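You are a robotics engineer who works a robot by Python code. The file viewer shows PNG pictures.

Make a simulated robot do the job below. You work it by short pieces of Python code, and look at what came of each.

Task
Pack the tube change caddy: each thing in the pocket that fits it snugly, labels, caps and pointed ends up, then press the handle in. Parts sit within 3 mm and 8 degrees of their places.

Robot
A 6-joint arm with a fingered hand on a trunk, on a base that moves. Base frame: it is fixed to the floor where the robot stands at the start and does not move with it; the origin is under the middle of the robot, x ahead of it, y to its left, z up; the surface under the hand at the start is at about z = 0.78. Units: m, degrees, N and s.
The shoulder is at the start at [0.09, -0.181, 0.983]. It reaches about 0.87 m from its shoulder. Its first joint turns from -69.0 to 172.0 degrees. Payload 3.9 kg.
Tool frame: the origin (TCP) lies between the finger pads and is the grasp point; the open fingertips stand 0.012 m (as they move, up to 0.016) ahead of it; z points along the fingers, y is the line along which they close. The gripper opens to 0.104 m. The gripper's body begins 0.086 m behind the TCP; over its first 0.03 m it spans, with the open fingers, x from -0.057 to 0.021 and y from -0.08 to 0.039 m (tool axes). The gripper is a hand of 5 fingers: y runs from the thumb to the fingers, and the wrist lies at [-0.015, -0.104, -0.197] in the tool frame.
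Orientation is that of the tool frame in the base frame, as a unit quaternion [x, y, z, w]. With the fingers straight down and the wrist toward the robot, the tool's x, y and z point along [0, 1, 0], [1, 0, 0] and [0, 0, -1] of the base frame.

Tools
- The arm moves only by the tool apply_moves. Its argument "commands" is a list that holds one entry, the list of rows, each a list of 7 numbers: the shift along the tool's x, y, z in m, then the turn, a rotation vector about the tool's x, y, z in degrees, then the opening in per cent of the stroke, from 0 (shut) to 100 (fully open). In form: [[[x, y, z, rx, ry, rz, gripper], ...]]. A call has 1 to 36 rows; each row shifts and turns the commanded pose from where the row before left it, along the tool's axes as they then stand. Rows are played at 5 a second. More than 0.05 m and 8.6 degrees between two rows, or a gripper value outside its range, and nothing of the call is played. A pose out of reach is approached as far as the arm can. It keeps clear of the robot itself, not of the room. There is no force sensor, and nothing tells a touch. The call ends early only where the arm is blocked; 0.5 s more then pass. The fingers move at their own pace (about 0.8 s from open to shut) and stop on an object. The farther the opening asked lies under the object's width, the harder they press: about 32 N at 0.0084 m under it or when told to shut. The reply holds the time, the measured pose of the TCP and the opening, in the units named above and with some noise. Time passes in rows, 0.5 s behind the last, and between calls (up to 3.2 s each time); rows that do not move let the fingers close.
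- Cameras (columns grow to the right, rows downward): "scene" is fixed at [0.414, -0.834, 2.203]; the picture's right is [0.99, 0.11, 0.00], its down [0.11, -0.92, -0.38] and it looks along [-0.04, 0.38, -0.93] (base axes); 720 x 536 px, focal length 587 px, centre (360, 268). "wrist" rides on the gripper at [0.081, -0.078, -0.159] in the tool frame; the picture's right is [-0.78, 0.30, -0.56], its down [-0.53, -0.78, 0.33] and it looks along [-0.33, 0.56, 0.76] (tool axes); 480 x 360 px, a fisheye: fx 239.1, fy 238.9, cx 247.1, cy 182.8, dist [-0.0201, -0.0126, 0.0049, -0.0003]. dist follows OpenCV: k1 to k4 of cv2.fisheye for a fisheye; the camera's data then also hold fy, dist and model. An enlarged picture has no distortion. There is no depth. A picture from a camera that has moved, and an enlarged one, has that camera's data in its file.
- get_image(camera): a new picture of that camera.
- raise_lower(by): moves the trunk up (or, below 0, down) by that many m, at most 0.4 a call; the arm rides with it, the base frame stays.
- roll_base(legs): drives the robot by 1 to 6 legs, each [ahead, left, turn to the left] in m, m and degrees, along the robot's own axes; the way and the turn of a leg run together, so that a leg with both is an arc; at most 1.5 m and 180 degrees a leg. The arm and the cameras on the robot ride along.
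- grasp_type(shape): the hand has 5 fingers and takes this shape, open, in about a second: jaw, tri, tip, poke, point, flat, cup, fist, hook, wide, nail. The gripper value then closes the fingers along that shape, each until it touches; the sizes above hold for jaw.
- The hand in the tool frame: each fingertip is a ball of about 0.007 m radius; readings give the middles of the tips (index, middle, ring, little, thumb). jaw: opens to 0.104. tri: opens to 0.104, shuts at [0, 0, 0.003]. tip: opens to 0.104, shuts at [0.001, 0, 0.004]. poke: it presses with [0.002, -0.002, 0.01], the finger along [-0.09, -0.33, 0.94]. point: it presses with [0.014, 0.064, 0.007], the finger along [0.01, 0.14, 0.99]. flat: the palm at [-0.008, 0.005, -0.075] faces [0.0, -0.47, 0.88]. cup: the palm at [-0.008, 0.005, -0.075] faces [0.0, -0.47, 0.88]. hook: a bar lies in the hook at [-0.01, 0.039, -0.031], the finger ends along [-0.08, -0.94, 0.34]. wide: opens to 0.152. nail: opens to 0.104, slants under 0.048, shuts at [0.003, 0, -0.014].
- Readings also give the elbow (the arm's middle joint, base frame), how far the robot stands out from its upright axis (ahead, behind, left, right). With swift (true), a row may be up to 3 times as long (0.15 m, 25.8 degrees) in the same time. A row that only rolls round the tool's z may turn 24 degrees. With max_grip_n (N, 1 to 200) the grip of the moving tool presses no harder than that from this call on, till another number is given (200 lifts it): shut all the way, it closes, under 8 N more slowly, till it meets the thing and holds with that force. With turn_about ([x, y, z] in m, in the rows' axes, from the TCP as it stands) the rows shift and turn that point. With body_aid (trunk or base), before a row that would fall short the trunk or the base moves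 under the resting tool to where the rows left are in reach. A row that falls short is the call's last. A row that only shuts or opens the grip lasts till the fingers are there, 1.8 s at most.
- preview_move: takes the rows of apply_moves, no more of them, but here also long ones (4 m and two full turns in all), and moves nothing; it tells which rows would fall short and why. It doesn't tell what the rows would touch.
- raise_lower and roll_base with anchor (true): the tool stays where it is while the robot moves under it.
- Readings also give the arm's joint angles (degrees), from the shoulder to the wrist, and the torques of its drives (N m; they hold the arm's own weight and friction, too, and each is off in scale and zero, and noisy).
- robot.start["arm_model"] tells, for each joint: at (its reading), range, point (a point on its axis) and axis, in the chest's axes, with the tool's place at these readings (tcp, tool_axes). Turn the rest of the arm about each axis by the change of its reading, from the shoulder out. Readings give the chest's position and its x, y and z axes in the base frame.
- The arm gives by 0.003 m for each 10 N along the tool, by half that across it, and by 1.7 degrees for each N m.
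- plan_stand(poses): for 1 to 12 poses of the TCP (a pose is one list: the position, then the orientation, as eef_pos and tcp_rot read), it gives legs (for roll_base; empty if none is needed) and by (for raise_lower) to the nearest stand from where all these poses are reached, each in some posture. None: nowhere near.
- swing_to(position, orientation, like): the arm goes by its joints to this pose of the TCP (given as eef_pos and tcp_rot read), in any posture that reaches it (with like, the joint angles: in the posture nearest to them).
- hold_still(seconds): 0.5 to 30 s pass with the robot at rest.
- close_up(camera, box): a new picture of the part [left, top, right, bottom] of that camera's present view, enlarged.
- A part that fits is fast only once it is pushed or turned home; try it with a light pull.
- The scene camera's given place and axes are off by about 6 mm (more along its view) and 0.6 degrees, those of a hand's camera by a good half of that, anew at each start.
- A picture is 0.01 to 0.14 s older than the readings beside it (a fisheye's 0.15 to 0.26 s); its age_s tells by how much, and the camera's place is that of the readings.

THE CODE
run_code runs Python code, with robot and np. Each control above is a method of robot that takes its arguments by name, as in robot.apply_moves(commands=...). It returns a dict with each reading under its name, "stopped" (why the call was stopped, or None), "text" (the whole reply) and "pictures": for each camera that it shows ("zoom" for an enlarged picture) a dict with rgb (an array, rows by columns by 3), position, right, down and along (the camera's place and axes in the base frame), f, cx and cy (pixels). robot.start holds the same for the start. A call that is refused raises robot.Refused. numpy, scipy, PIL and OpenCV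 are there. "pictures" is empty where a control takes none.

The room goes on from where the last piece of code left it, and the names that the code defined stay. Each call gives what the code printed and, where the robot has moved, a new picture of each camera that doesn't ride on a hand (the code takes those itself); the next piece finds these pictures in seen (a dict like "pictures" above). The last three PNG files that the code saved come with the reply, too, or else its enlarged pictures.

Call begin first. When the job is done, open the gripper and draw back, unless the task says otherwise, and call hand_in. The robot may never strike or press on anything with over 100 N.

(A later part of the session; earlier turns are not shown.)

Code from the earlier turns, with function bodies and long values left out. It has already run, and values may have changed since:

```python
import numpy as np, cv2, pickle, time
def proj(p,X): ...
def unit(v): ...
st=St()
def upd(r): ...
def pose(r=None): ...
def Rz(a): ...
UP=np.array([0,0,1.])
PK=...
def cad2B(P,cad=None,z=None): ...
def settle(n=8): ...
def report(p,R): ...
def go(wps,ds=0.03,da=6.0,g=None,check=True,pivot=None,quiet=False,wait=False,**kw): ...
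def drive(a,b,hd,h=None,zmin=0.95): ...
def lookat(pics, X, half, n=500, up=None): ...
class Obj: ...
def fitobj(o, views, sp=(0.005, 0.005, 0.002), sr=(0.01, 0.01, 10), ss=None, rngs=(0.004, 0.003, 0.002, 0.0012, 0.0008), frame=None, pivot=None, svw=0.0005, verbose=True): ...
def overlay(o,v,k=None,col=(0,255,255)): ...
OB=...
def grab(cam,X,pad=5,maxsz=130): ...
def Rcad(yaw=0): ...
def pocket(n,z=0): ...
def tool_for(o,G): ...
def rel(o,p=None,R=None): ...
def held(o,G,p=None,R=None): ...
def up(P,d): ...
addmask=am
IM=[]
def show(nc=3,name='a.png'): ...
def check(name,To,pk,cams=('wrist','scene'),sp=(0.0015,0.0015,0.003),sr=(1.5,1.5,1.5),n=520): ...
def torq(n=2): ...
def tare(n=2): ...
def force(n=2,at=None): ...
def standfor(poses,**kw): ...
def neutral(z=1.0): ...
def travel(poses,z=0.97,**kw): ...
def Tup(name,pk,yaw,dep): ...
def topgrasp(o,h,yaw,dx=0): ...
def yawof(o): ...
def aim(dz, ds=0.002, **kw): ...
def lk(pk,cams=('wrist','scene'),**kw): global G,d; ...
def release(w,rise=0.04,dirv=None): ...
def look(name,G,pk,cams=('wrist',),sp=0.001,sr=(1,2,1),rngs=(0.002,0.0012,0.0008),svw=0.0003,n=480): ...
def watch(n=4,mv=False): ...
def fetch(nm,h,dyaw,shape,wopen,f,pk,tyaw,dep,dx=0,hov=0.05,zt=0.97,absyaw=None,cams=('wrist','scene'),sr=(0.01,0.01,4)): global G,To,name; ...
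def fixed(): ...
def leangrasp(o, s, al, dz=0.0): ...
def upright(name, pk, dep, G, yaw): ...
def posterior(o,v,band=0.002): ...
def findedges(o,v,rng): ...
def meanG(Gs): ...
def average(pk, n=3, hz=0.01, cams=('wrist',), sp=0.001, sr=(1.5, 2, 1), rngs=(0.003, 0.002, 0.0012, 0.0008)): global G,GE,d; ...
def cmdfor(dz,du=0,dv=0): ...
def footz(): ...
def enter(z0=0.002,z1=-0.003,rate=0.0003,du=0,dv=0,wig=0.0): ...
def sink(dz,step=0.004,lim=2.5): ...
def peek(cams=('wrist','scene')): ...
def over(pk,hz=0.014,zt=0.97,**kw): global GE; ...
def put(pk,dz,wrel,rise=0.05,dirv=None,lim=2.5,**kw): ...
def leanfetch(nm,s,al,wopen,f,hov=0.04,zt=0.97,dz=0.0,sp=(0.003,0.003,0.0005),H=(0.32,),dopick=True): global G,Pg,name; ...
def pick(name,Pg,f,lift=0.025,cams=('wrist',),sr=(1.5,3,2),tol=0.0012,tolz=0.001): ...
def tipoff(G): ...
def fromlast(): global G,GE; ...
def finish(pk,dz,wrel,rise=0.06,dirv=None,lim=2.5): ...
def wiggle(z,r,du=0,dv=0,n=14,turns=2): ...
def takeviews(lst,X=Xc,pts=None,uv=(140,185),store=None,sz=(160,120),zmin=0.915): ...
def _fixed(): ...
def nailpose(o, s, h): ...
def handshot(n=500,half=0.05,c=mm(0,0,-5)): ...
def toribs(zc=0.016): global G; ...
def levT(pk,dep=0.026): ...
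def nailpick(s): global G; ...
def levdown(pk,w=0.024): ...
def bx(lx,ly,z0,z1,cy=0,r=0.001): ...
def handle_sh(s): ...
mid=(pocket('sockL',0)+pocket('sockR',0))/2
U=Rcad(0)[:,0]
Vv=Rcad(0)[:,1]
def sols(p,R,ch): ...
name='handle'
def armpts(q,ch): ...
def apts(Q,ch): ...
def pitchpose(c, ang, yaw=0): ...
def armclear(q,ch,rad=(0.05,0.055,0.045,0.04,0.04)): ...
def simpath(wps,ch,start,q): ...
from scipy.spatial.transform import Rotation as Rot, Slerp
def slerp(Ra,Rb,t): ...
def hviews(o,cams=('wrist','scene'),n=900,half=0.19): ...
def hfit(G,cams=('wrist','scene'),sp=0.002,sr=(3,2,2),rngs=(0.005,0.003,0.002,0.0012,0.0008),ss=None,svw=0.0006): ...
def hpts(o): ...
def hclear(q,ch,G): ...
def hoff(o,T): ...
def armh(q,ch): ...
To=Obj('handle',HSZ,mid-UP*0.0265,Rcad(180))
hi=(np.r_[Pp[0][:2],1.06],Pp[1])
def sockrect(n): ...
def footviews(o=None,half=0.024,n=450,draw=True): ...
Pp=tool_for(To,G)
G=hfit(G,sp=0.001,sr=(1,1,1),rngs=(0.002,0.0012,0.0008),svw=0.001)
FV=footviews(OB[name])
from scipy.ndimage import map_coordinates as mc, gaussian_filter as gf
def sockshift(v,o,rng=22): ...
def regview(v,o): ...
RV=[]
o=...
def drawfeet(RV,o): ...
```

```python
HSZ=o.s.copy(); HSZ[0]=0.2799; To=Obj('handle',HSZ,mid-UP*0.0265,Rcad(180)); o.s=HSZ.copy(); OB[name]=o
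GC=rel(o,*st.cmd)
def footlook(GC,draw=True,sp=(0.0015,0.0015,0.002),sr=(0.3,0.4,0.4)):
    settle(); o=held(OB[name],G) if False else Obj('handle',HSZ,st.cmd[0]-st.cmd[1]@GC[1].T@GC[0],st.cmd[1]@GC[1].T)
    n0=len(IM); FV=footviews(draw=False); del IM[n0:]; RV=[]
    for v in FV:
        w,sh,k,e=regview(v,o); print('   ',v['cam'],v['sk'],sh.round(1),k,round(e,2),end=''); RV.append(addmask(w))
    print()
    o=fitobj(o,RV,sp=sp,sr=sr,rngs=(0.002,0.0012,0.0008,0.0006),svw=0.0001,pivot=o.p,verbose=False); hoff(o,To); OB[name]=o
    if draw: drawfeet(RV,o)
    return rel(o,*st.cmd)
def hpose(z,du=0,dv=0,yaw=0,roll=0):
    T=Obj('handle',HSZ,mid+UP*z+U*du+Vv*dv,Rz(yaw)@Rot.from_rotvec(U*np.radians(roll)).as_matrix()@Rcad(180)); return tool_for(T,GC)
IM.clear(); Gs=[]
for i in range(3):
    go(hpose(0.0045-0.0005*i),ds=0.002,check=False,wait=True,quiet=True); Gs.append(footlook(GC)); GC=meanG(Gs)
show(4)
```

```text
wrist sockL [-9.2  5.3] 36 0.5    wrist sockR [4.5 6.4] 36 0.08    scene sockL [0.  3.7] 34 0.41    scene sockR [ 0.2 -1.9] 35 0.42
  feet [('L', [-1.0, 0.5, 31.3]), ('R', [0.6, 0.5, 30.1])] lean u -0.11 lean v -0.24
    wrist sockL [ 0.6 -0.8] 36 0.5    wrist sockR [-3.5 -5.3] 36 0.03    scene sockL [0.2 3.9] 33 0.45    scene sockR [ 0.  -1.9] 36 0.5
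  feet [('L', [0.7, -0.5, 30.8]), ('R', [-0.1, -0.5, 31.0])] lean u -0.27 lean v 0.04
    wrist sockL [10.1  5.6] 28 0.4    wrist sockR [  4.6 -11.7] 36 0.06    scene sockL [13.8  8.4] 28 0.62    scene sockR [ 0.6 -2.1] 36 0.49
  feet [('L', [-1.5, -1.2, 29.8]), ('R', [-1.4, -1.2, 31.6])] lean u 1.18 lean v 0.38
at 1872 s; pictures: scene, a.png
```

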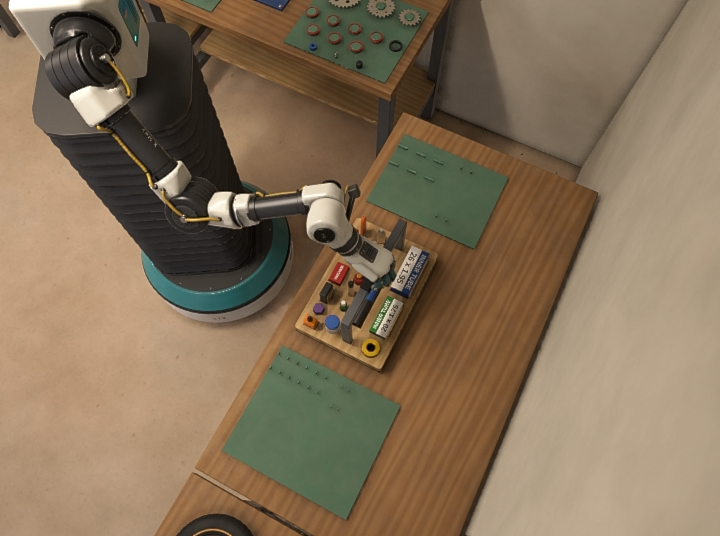

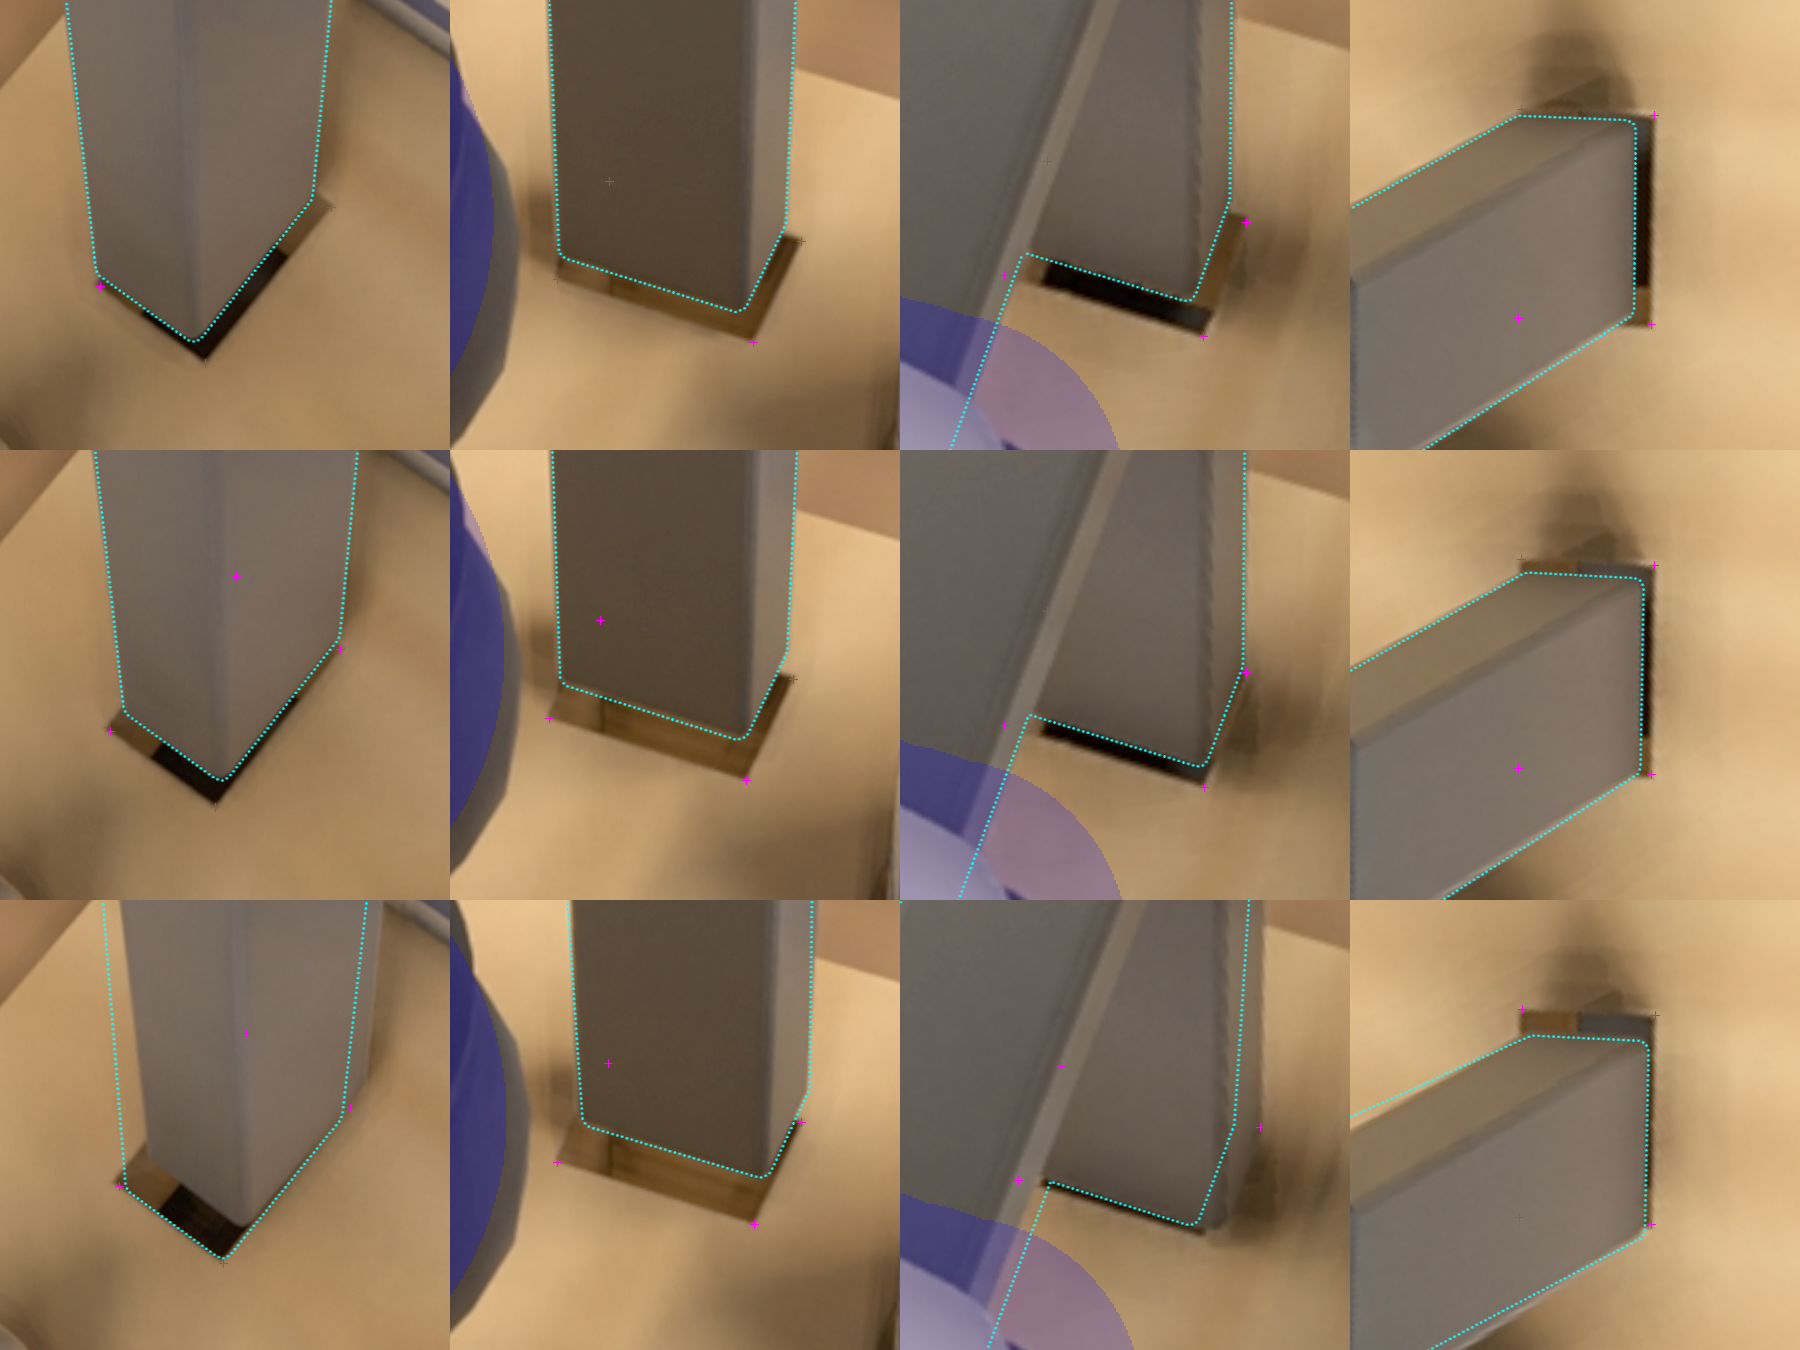

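```python
SSH={'sockL':np.array([0.1,3.8]),'sockR':np.array([0.2,-2.0])}
def footlook(GC,draw=True,sp=(0.002,0.002,0.002),sr=(0.3,0.4,1.0),verbose=False):
    o=Obj('handle',HSZ,st.cmd[0]-st.cmd[1]@GC[1].T@GC[0],st.cmd[1]@GC[1].T)
    n0=len(IM); FV=footviews(draw=False); del IM[n0:]
    def setsh(v,sh):
        w=dict(v); w['cx']=v['cx']+sh[0]; w['cy']=v['cy']+sh[1]; return addmask(w)
    RV=[setsh(v,SSH[v['sk']] if v['cam']=='scene' else (0,0)) for v in FV]
    o=fitobj(o,RV,sp=sp,sr=(0.1,0.2,1.0),rngs=(0.004,0.003,0.002),svw=0.0006,pivot=o.p,verbose=False)
    for it in range(2):
        RV=[]; shs=[]
        for v in FV:
            sh=SSH[v['sk']] if v['cam']=='scene' else sockshift(v,o)[0]; RV.append(setsh(v,sh)); shs.append(sh.round(1).tolist())
        o=fitobj(o,RV,sp=sp,sr=(0.15,0.2,1.0),rngs=(0.002,0.0012,0.0008,0.0006),svw=0.0001,pivot=o.p,verbose=False)
    if verbose: print(shs[:2])
    hoff(o,To); OB[name]=o
    if draw: drawfeet(RV,o)
    return rel(o,*st.cmd)
IM.clear()
print([ (g[0]*1000).round(1).tolist() for g in Gs],[round(np.degrees(np.arctan2(g[1][0,0],-g[1][1,0])),2) for g in Gs])
GC=meanG(Gs[:2])
for i in range(3):
    report(*st.cmd); print((np.array(st.last['fingertips'])[:,1]*1000).round(1))
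    g=footlook(GC,draw=(i!=1),verbose=True); print((g[0]*1000).round(1),round(np.degrees(np.arctan2(g[1][0,0],-g[1][1,0])),2))
    upd(robot.hold_still(seconds=1.0))
show(4)
```

```text
[[-0.4, -2.9, 131.3], [-0.7, -3.3, 130.9], [0.7, -3.4, 130.4]] [np.float64(5.12), np.float64(5.28), np.float64(5.19)]
at [ 0.4708 -0.1637  0.9504] err mm [ 0.2 -2.1  0.9] deg [-0.2 -0.  -0.1] q [ 25  30   0  80  15 -71  22] w 0.0181
[ 16.3  16.2  14.9  13.1 -17.6]
[[7.7, 3.9], [0.6, -12.8]]
  feet [('L', [2.8, 0.0, 26.9]), ('R', [-2.4, 0.1, 25.5])] lean u 1.23 lean v -0.3
[  2.6  -3.7 134.8] 6.28
at [ 0.4708 -0.1637  0.9504] err mm [ 0.2 -2.1  0.9] deg [-0.2 -0.  -0.1] q [ 25  30   0  80  15 -71  22] w 0.0181
[ 16.3  16.2  14.9  13.1 -17.6]
[[2.9, 0.2], [0.5, -12.8]]
  feet [('L', [3.0, -0.6, 28.1]), ('R', [-1.9, -0.5, 24.5])] lean u 0.54 lean v -0.73
[  1.3  -5.3 134.7] 6.19
at [ 0.4708 -0.1638  0.9504] err mm [ 0.3 -2.2  0.9] deg [-0.2 -0.  -0.1] q [ 25  30   0  80  15 -71  22] w 0.018
[ 17.9  17.3  14.9  13.2 -17.6]
[[2.9, 0.3], [0.8, -12.3]]
  feet [('L', [-0.3, -1.9, 24.4]), ('R', [-2.6, -1.8, 22.7])] lean u 1.83 lean v -0.38
[  2.5  -5.8 137.5] 5.66
at 1875 s; pictures: scene, a.png
```

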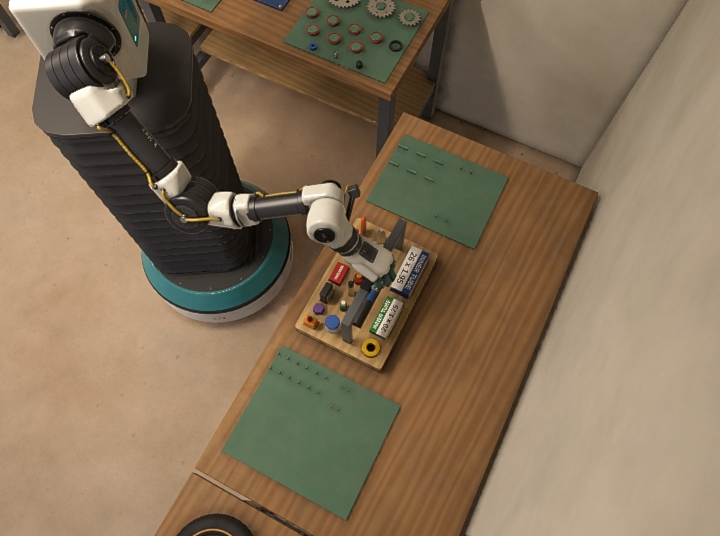

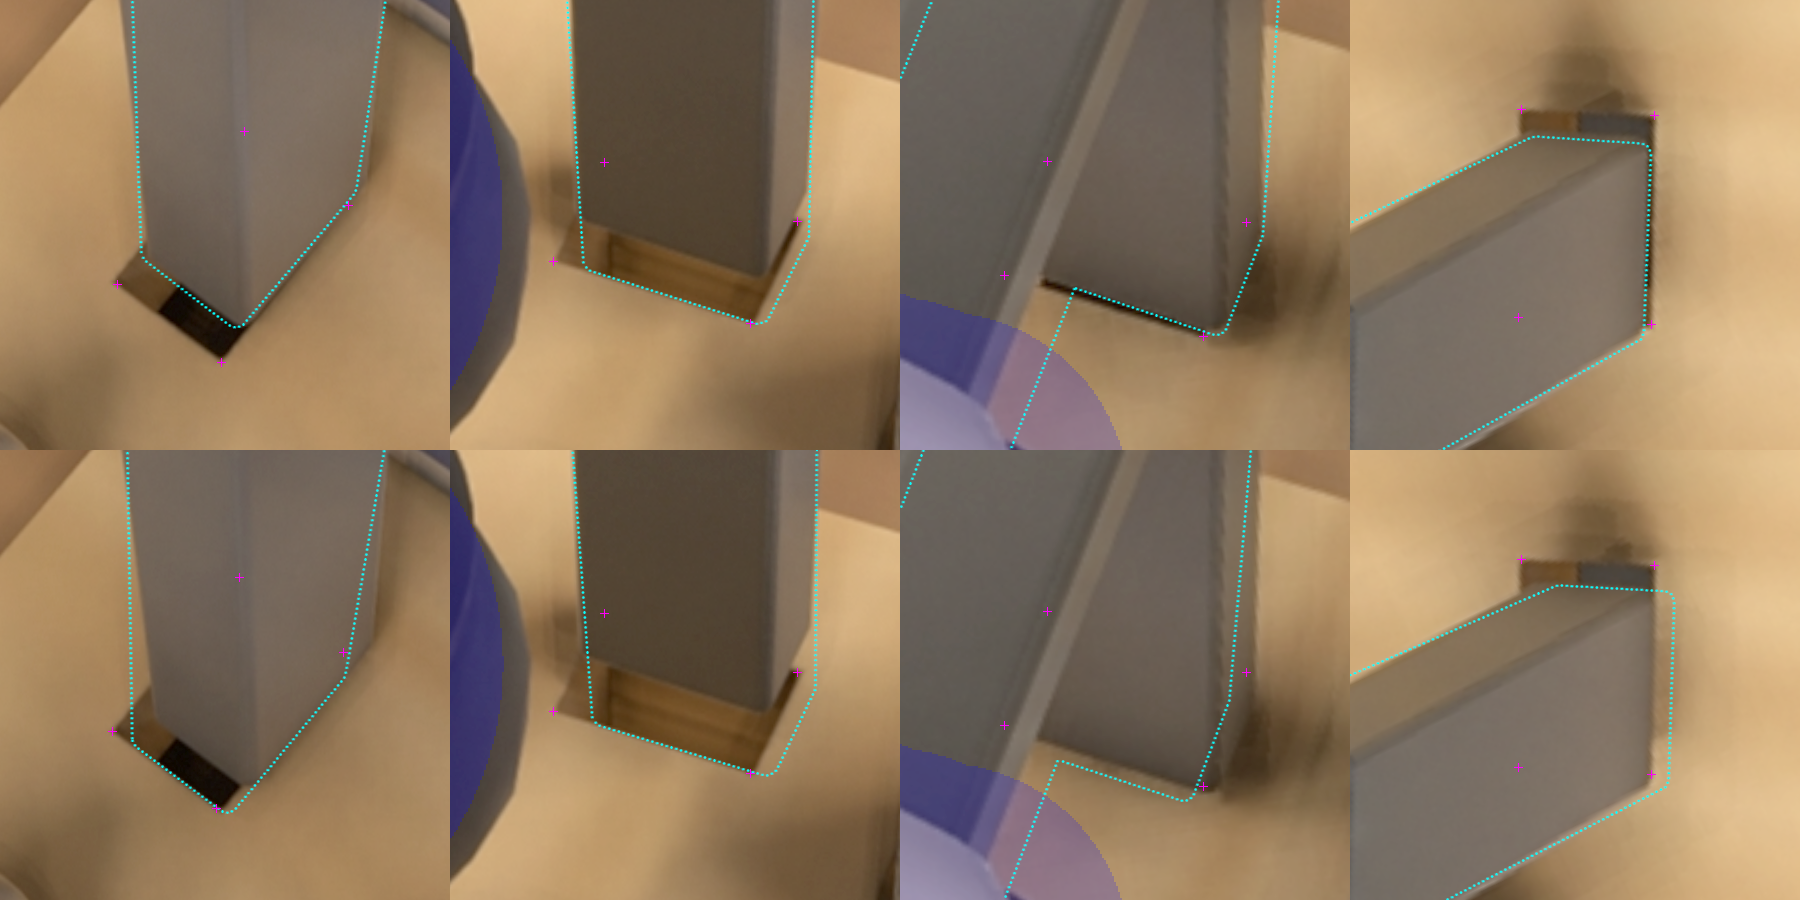

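```python
def gstr(g):
    R=g[1]; return (g[0]*1000).round(1).tolist(),'yaw %.2f roll %.2f lean %.2f'%(np.degrees(np.arctan2(R[0,0],-R[1,0])),np.degrees(R[1,2]),np.degrees(R[0,2]))
def hfitq(G,cams=('wrist','scene'),sp=0.0015,sr=(1,1.5,1.5),rngs=(0.004,0.002,0.0012,0.0008),svw=0.001,draw=False):
    p,R=pose(); o=Obj('handle',HSZ,p-R@G[1].T@G[0],R@G[1].T); vv=hviews(o,cams,n=1000,half=0.2)
    o=fitobj(o,vv,sp=np.broadcast_to(sp,3),sr=sr,rngs=rngs,frame=R,pivot=p,svw=svw,verbose=False); OB[name]=o
    if draw: IM.extend(cv2.resize(overlay(o,v,k),(900,900),interpolation=cv2.INTER_AREA) for k,v in enumerate(vv))
    g=rel(o,p,R); print(gstr(g),'inl',round(o.inl,2)); return g
IM.clear(); print(gstr(G))
go(up(st.cmd,0.008),ds=0.004,check=False,wait=True)
for i in range(6):
    G=hfitq(G,draw=(i==5)); hoff(OB[name],To); print('   ',st.last['time'] if 'time' in st.last else '',(np.array(st.last['fingertips'])[:,1]*1000).round(1),st.last['gripper_width'])
    upd(robot.hold_still(seconds=1.0))
show(2)
```

```text
([0.1, -2.0, 130.3], 'yaw 5.53 roll -0.70 lean -0.02')
at [ 0.4706 -0.1611  0.9577] err mm [0.  0.5 0.2] deg [-0.2 -0.  -0.1] q [ 25  30   0  80  15 -72  22] w 0.0181
([-0.4, -2.9, 131.5], 'yaw 5.56 roll -0.76 lean 0.04') inl 0.81
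  feet [('L', [1.9, -0.4, 36.7]), ('R', [-0.5, -0.4, 39.0])] lean u -0.22 lean v 0.47
     [ 17.9  17.3  14.9  12.5 -17.6] 0.0181
([-0.8, -2.5, 131.6], 'yaw 5.28 roll -1.00 lean 0.21') inl 0.72
  feet [('L', [1.2, -0.6, 36.0]), ('R', [0.2, -0.6, 39.5])] lean u -0.39 lean v 0.71
     [ 17.4  17.3  14.9  12.5 -17.6] 0.0181
([-0.8, -2.5, 131.6], 'yaw 5.27 roll -1.02 lean 0.21') inl 0.75
  feet [('L', [1.1, -0.7, 36.0]), ('R', [0.2, -0.6, 39.5])] lean u -0.39 lean v 0.73
     [ 17.4  17.3  14.9  12.5 -17.6] 0.0181
([-0.8, -2.4, 131.5], 'yaw 5.27 roll -1.04 lean 0.22') inl 0.75
  feet [('L', [1.2, -0.6, 35.9]), ('R', [0.3, -0.6, 39.5])] lean u -0.4 lean v 0.75
     [ 17.4  17.3  14.9  12.5 -17.6] 0.0181
([-0.9, -2.1, 132.1], 'yaw 4.91 roll -0.89 lean -0.04') inl 0.79
  feet [('L', [-0.4, -0.0, 35.7]), ('R', [0.4, -0.0, 38.7])] lean u -0.14 lean v 0.6
     [ 16.4  16.4  14.9  12.5 -17.6] 0.0171
([-1.0, -2.1, 132.2], 'yaw 4.91 roll -0.88 lean -0.04') inl 0.79
  feet [('L', [-0.5, 0.0, 35.7]), ('R', [0.4, 0.0, 38.6])] lean u -0.14 lean v 0.59
     [ 16.4  16.4  14.9  12.5 -17.6] 0.0171
at 1885 s; pictures: scene, a.png
```

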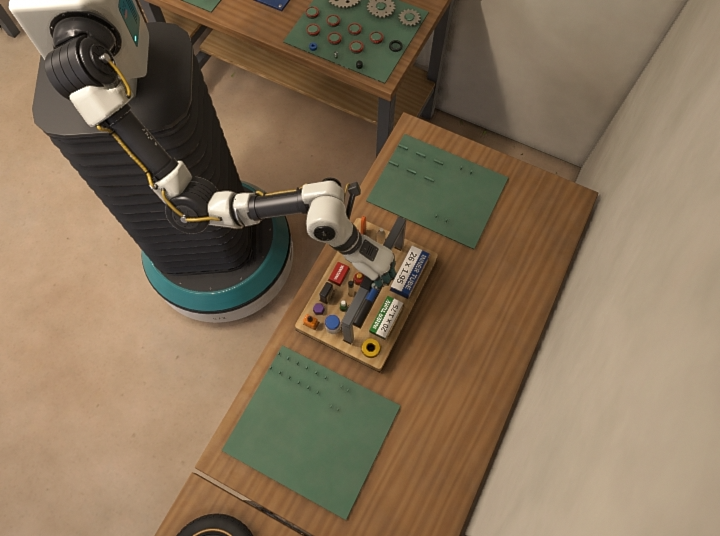

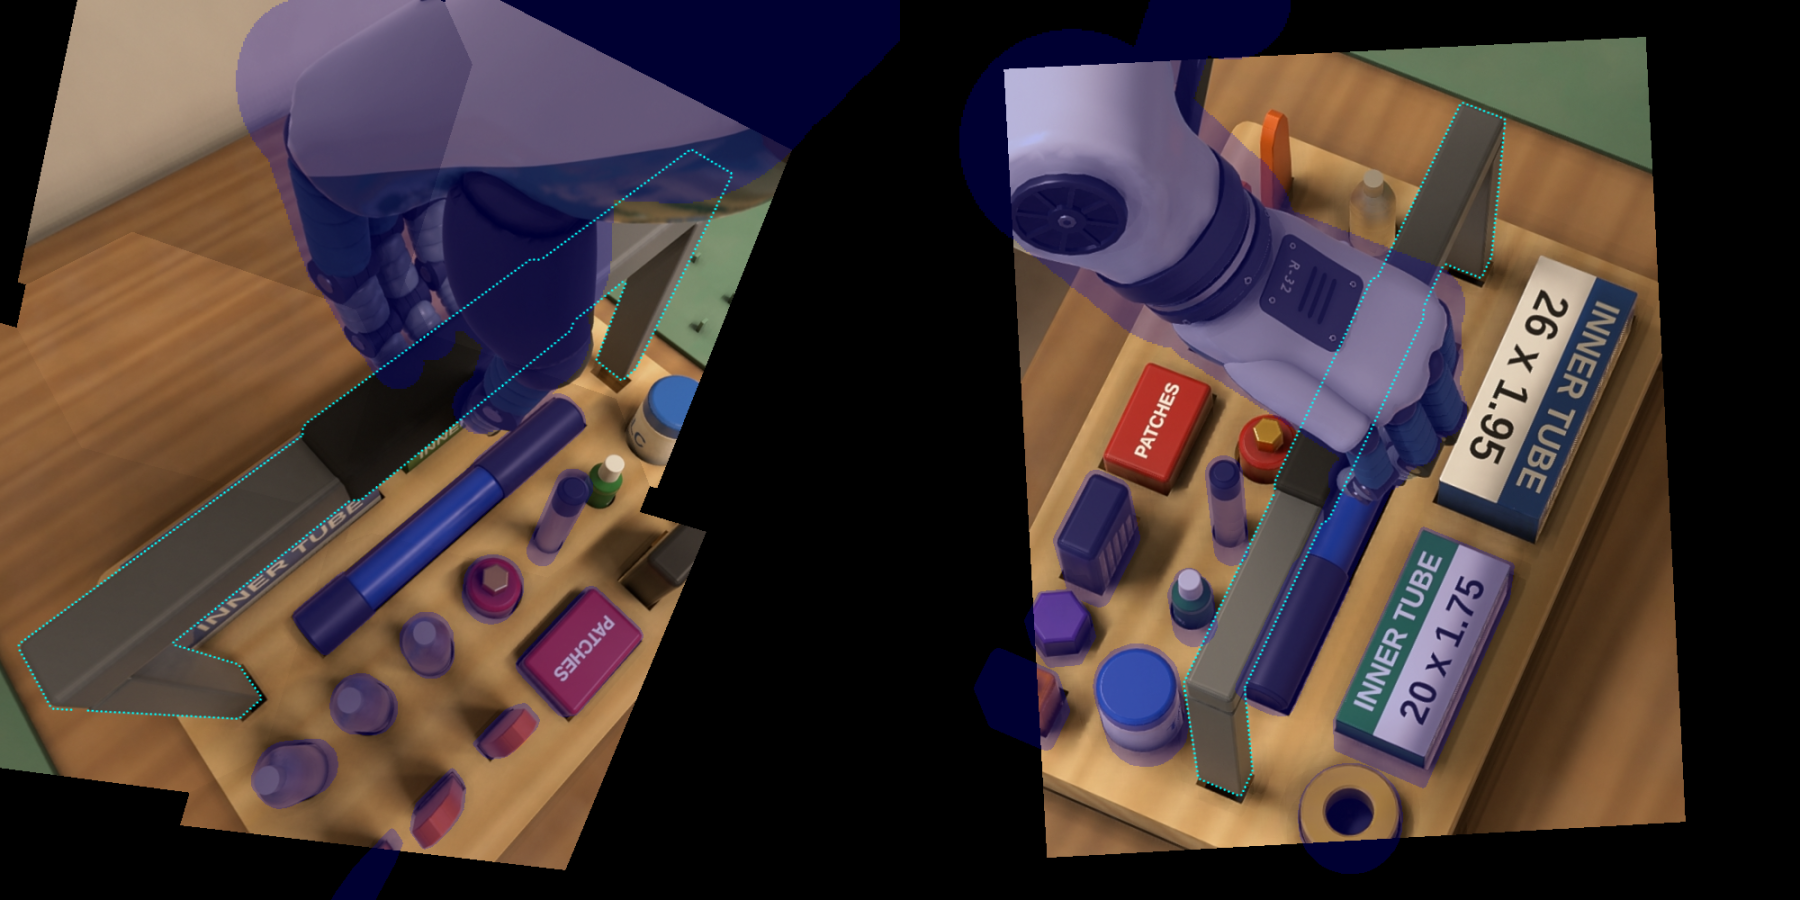

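```python
def setsh(v,sh):
    w=dict(v); w['cx']=v['cx']+sh[0]; w['cy']=v['cy']+sh[1]; return addmask(w)
def feet(o):
    out={}
    for sy,k in ((-1,'L'),(1,'R')):
        d_=o.p+o.R[:,1]*sy*o.s[0]/2-pocket('sock'+k,0); out[k]=np.array([d_@U,d_@Vv,d_[2]])
    return out
def fstr(o):
    f=feet(o); return 'L %s R %s lean %.2f roll %.2f'%((f['L']*1000).round(1),(f['R']*1000).round(1),np.degrees(o.R[:,2]@U),np.degrees(-o.R[:,2]@Vv))
def meas(draw=True,local=True):
    global G,GC
    settle(); G=hfitq(G); o=OB[name]; print('  global',fstr(o))
    n0=len(IM); FV=footviews(draw=False); del IM[n0:]
    RV=[setsh(v,SSH[v['sk']] if v['cam']=='scene' else sockshift(v,o)[0]) for v in FV]
    if local:
        o=fitobj(o,RV,sp=(0.001,0.001,0.0008),sr=(0.05,0.05,0.15),rngs=(0.0015,0.001,0.0007),svw=0.00015,pivot=o.p,verbose=False); print('  local ',fstr(o))
    if draw: drawfeet(RV,o)
    GC=rel(o,*st.cmd); OB[name]=o; return o
def Rposed(lean,roll,yaw):
    return Rz(yaw)@Rot.from_rotvec(U*np.radians(roll)).as_matrix()@Rot.from_rotvec(Vv*np.radians(lean)).as_matrix()@Rcad(180)
def rpose(u,v,z,lean,roll,uL=None):
    # right foot's middle at (u,v,z) mm from its socket's mouth; left foot at uL
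    yaw=0 if uL is None else np.degrees(-(uL-u)/279.9)
    R=Rposed(lean,roll,yaw); f=pocket('sockR',0)+(U*u+Vv*v+UP*z)/1000
    return Obj('handle',HSZ,f-R[:,1]*HSZ[0]/2,R)
print(fstr(rpose(-1,1,5,2.5,1.5,uL=-2)))
IM.clear(); GC=rel(OB[name],*st.cmd)
go(tool_for(rpose(-1.0,0.8,6,2.5,1.5),GC),ds=0.003,da=1,wait=True); meas(draw=False)
go(tool_for(rpose(-1.0,0.8,4,2.5,1.5),GC),ds=0.003,da=1,wait=True); meas(); show(4)
```

```text
L [-2.   0.9 12.3] R [-1.  1.  5.] lean 2.50 roll 1.49
at [ 0.4753 -0.1659  0.9561] err mm [-0.3 -0.2 -0.3] deg [0.  0.2 0.1] q [ 28  32   0  77  20 -73  21] w 0.0168
([-1.1, -2.6, 132.2], 'yaw 5.89 roll -0.57 lean 1.24') inl 0.82
  global L [ 2.8  0.6 13.8] R [-1.3  0.8  4.4] lean 1.51 roll 1.94
  local  L [ 2.9  0.2 14.2] R [-1.1  0.4  4.8] lean 1.53 roll 1.94
at [ 0.4754 -0.1643  0.9532] err mm [-0.6 -0.1 -1.2] deg [ 0.2 -0.1 -0.2] q [ 28  31   0  76  20 -73  19] w 0.0169
([-1.5, -3.0, 131.6], 'yaw 4.79 roll -0.89 lean 1.35') inl 0.86
  global L [-3.1  0.7 10.4] R [1.  0.8 3.1] lean 2.18 roll 1.46
  local  L [-2.4  0.9 11.3] R [1.8 1.  4. ] lean 2.08 roll 1.47
at 1892 s; pictures: scene, a.png
```

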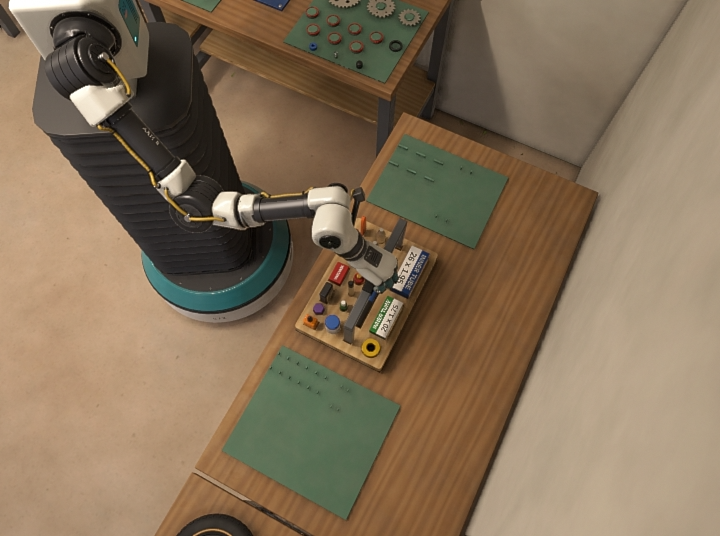

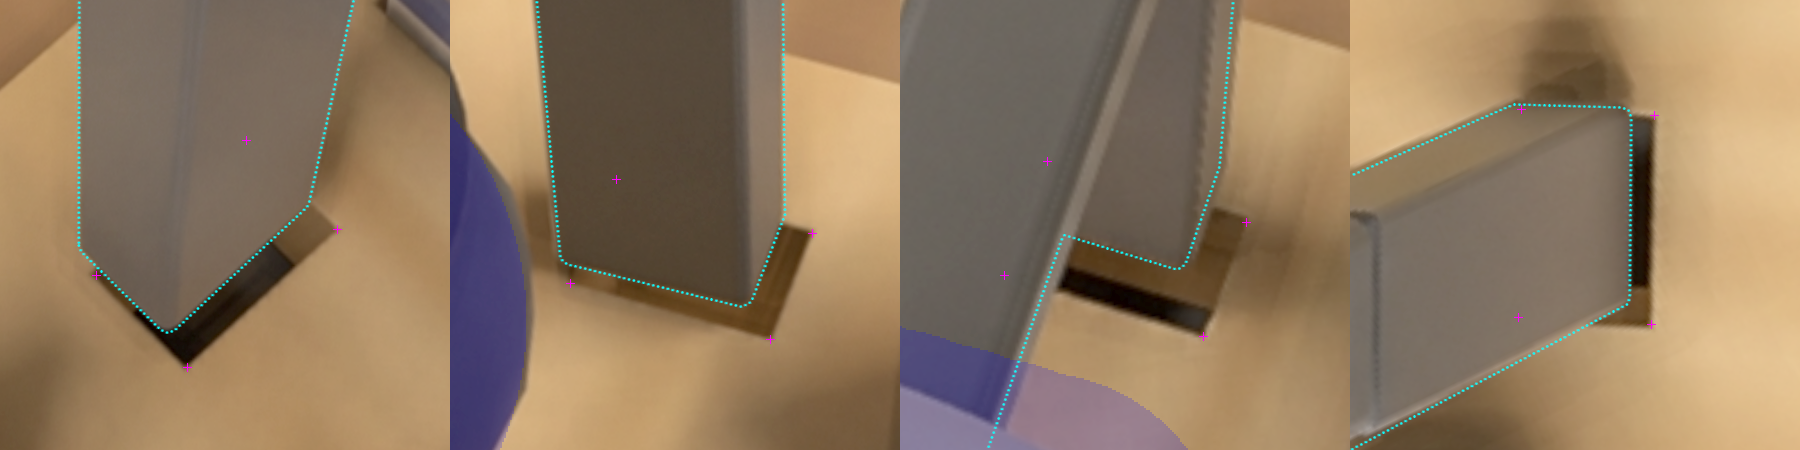

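```python
IM.clear()
Gs=[GC]; 
go(tool_for(rpose(-2.0,1.2,4,3,2),GC),ds=0.003,da=1,wait=True); meas(draw=False); Gs.append(GC)
GM=meanG(Gs)
def hmove(wps,ds=0.0005,da=0.3):
    go([tool_for(rpose(*w),GM) for w in wps],ds=ds,da=da,check=False,wait=True,quiet=True); F=force(); print(wps[-1],F); return F
tare()
hmove([(-2,1.2,2,3,2)]); 
for z in (0.5,-0.5,-1.5):
    F=hmove([(-2,1.2,z,3,2)])
    if F[2]>0.8: break
meas(); show(4)
```

```text
at [ 0.4772 -0.1644  0.9564] err mm [0.8 0.9 0.9] deg [-0.   0.1  0.2] q [ 30  31   0  75  20 -74  19] w 0.0169
([-1.8, -2.5, 132.5], 'yaw 4.96 roll -0.31 lean 1.35') inl 0.84
  global L [-2.5  3.  14.9] R [-1.5  3.2  3.6] lean 3.24 roll 2.29
Traceback (most recent call last):
  File "code169", line 3, in <module>
    go(tool_for(rpose(-2.0,1.2,4,3,2),GC),ds=0.003,da=1,wait=True); meas(draw=False); Gs.append(GC)
                                                                    ~~~~^^^^^^^^^^^^
  File "code168", line 14, in meas
    RV=[setsh(v,SSH[v['sk']] if v['cam']=='scene' else sockshift(v,o)[0]) for v in FV]
                                                       ~~~~~~~~~^^^^^
  File "code164", line 21, in sockshift
    sh=np.linalg.solve(A.T@(A*w[:,None])+1e-2*np.eye(2),A.T@(w*b)); r_=b-A@sh; w=W/(1+(r_/1.5)**2)
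                       ~~~~~~~~~~~~~~~~~^~~~~~~~~~~~~~~
ValueError: operands could not be broadcast together with shapes (0,) (2,2)
at 1894 s; pictures: scene, 4046_zoom.png, 4047_zoom.png, 4048_zoom.png
```

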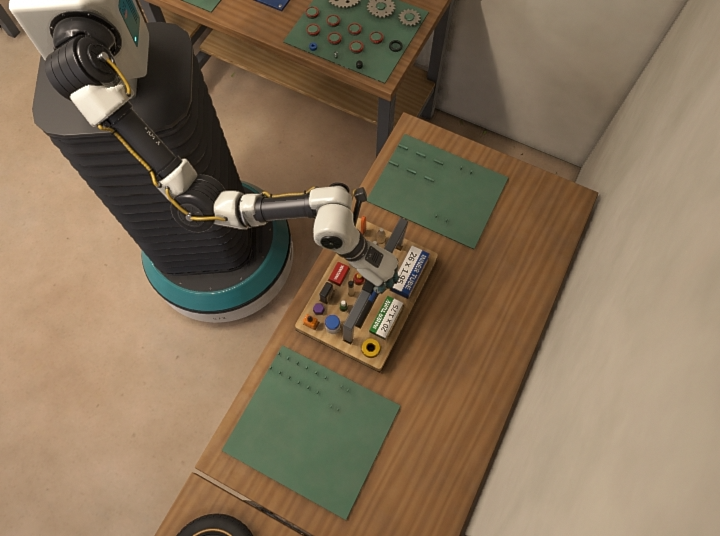

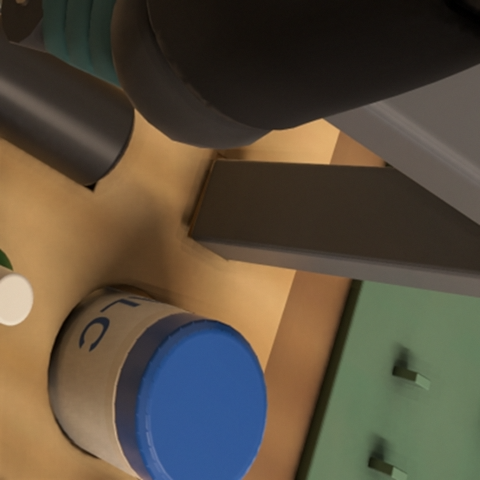

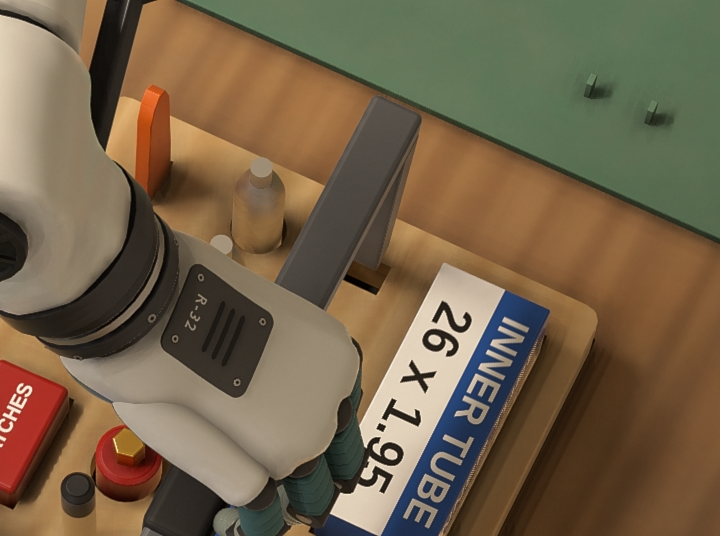

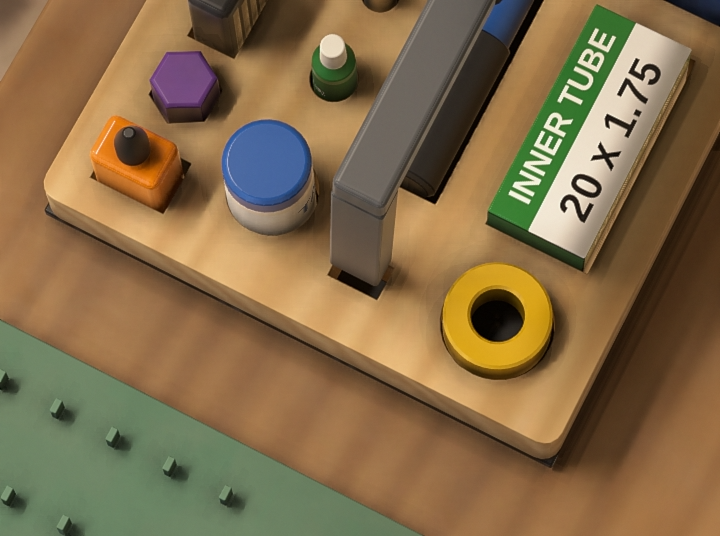

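```python
def meas(draw=True,local=True):
    global G,GC
    settle(); G=hfitq(G); o=OB[name]; print('  global',fstr(o))
    n0=len(IM); FV=footviews(draw=False); del IM[n0:]; RV=[]; use=[]
    for v in FV:
        ok=True
        try:
            if v['cam']=='scene': sh=SSH[v['sk']]
            else:
                sh,k,e=sockshift(v,o); ok=k>=24 and np.abs(sh).max()<18
        except Exception: ok=False
        RV.append(setsh(v,sh if ok else (0,0))); use.append(ok)
    if local:
        o=fitobj(o,[v for v,k in zip(RV,use) if k],sp=(0.001,0.001,0.0006),sr=(0.05,0.05,0.15),rngs=(0.0015,0.001,0.0007),svw=0.00015,pivot=o.p,verbose=False); print('  local ',fstr(o),use)
    if hasattr(o,'sh'): o.sh=np.zeros((4,2))
    if draw: drawfeet(RV,o)
    GC=rel(o,*st.cmd); OB[name]=o; return o
IM.clear(); meas(draw=False); Gs.append(GC); GM=meanG(Gs)
def hmove(wps,ds=0.0005,da=0.3):
    go([tool_for(rpose(*w),GM) for w in wps],ds=ds,da=da,check=False,wait=True,quiet=True); F=force(); print(wps[-1],F); return F
tare()
hmove([(-2,1.2,2.5,3,2)]); meas(); Gs.append(GC); GM=meanG(Gs)
for z in (0.5,-0.5,-1.5):
    F=hmove([(-2,1.2,z,3,2)])
    if F[2]>0.8: break
meas(); show(4)
```

```text
([-1.7, -2.5, 132.6], 'yaw 4.96 roll -0.31 lean 1.34') inl 0.83
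  global L [-2.5  3.  14.8] R [-1.5  3.2  3.6] lean 3.25 roll 2.29
  local  L [-2.5  3.  14.9] R [-1.7  3.2  3.5] lean 3.26 roll 2.31 [np.True_, False, True, True]
(-2, 1.2, 2.5, 3, 2) [0.1 0.  0.1]
([-1.9, 1.7, 135.9], 'yaw 6.01 roll -2.91 lean 1.20') inl 0.46
  global L [-1.1 -1.1  1.8] R [-4.4 -1.   3.7] lean 3.43 roll -0.33
  local  L [-0.8 -0.4  0.8] R [-5.  -0.4  2.5] lean 3.41 roll -0.31 [False, np.True_, True, True]
(-2, 1.2, 0.5, 3, 2) [ 0.  -0.   0.4]
(-2, 1.2, -0.5, 3, 2) [-0.1 -0.1  0.2]
(-2, 1.2, -1.5, 3, 2) [0.  0.1 0.2]
([-0.9, 0.1, 136.4], 'yaw 5.66 roll -2.40 lean 1.15') inl 0.54
  global L [-2.3  0.4  1.7] R [-3.9  0.4 -2.4] lean 3.45 roll 0.85
  local  L [-2.6  0.9  1.7] R [-4.3  0.9 -2.4] lean 3.46 roll 0.85 [False, False, True, True]
at 1906 s; pictures: scene, a.png
```

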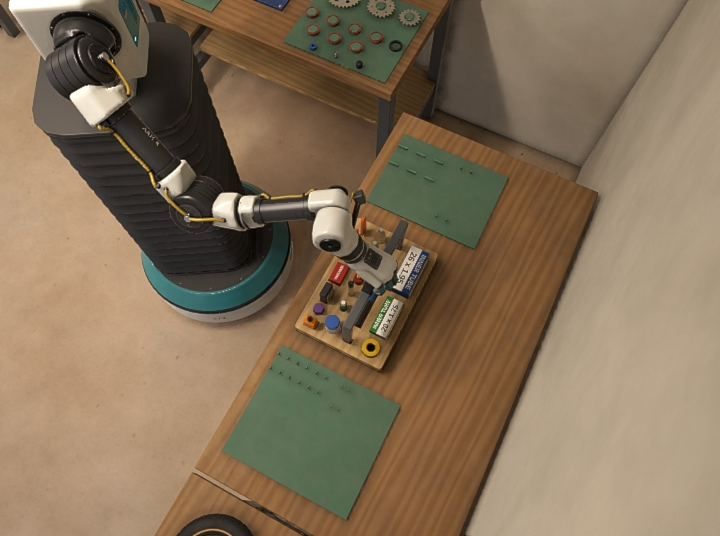

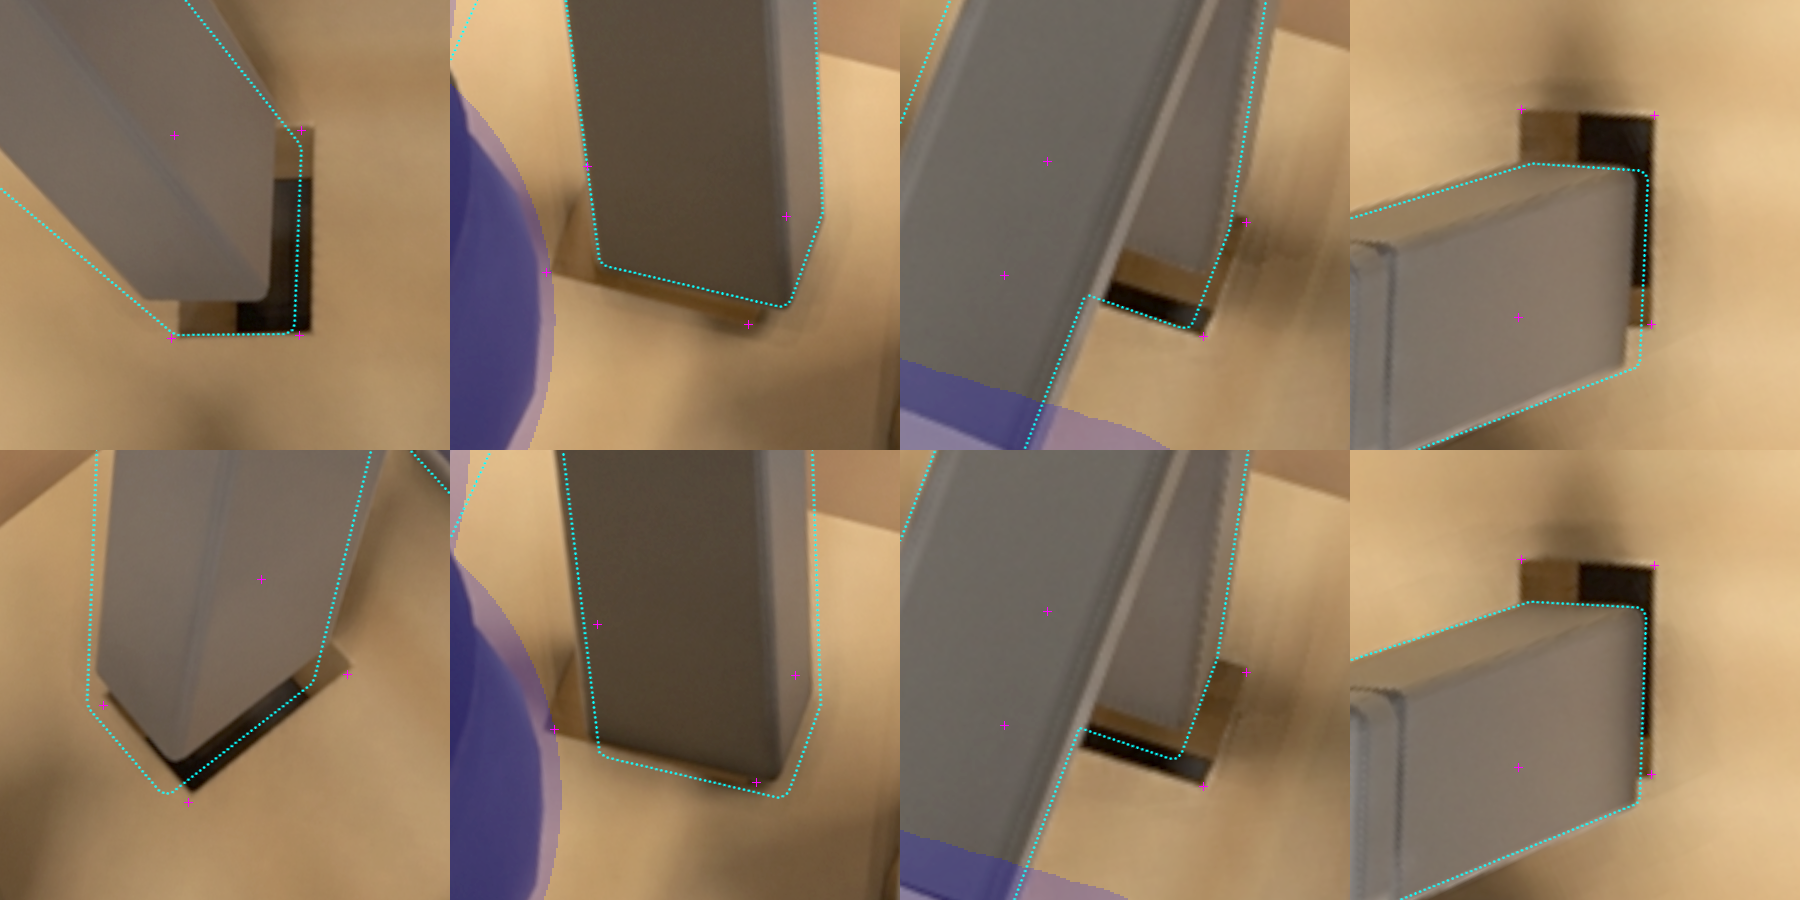

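```python
v=setsh(FV[0],(0,0)); print([(k,getattr(x,'shape',None),getattr(x,'dtype',None)) for k,x in v.items()])
MK=[k for k in v if k not in FV[0]][0]; print(MK, v[MK].mean())
def hfitq(G,cams=('wrist','scene'),sp=0.0015,sr=(1,1,1),rngs=(0.003,0.002,0.0012,0.0008),svw=0.001,draw=False):
    p,R=pose(); o=Obj('handle',HSZ,p-R@G[1].T@G[0],R@G[1].T); vv=hviews(o,cams,n=1000,half=0.2)
    for v in vv:
        m=np.ascontiguousarray(v[MK].astype(np.uint8))
        for sk in ('sockL','sockR'):
            c=pocket(sk,0); X=np.array([c+U*a_+Vv*b_+UP*z for a_ in(-.017,.017) for b_ in(-.013,.013) for z in (0,0.004)])
            cv2.fillConvexPoly(m,cv2.convexHull(proj(v,X).astype(np.int32)),1)
        v[MK]=m.astype(v[MK].dtype)
    o=fitobj(o,vv,sp=np.broadcast_to(sp,3),sr=sr,rngs=rngs,frame=R,pivot=p,svw=svw,verbose=False); OB[name]=o
    if draw: IM.extend(cv2.resize(overlay(o,v,k),(900,900),interpolation=cv2.INTER_AREA) for k,v in enumerate(vv))
    g=rel(o,p,R); print(gstr(g),'inl',round(o.inl,2)); return g
IM.clear(); G=Gs[1]; G=hfitq(G,draw=True,rngs=(0.005,0.003,0.002,0.0012,0.0008)); print(fstr(OB[name])); show(2)
```

```text
[('rgb', (450, 450, 3), dtype('uint8')), ('position', (3,), dtype('float64')), ('right', (3,), dtype('float64')), ('down', (3,), dtype('float64')), ('along', (3,), dtype('float64')), ('f', (), dtype('float64')), ('cx', None, None), ('cy', None, None), ('cam', None, None), ('sk', None, None), ('mask', (450, 450), dtype('uint8'))]
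mask 0.0
([-0.2, -2.0, 131.3], 'yaw 5.76 roll -1.35 lean 0.90') inl 0.84
L [-1.5  0.6  9.2] R [-3.9  0.8  0.1] lean 3.69 roll 1.90
at 1907 s; pictures: scene, a.png
```

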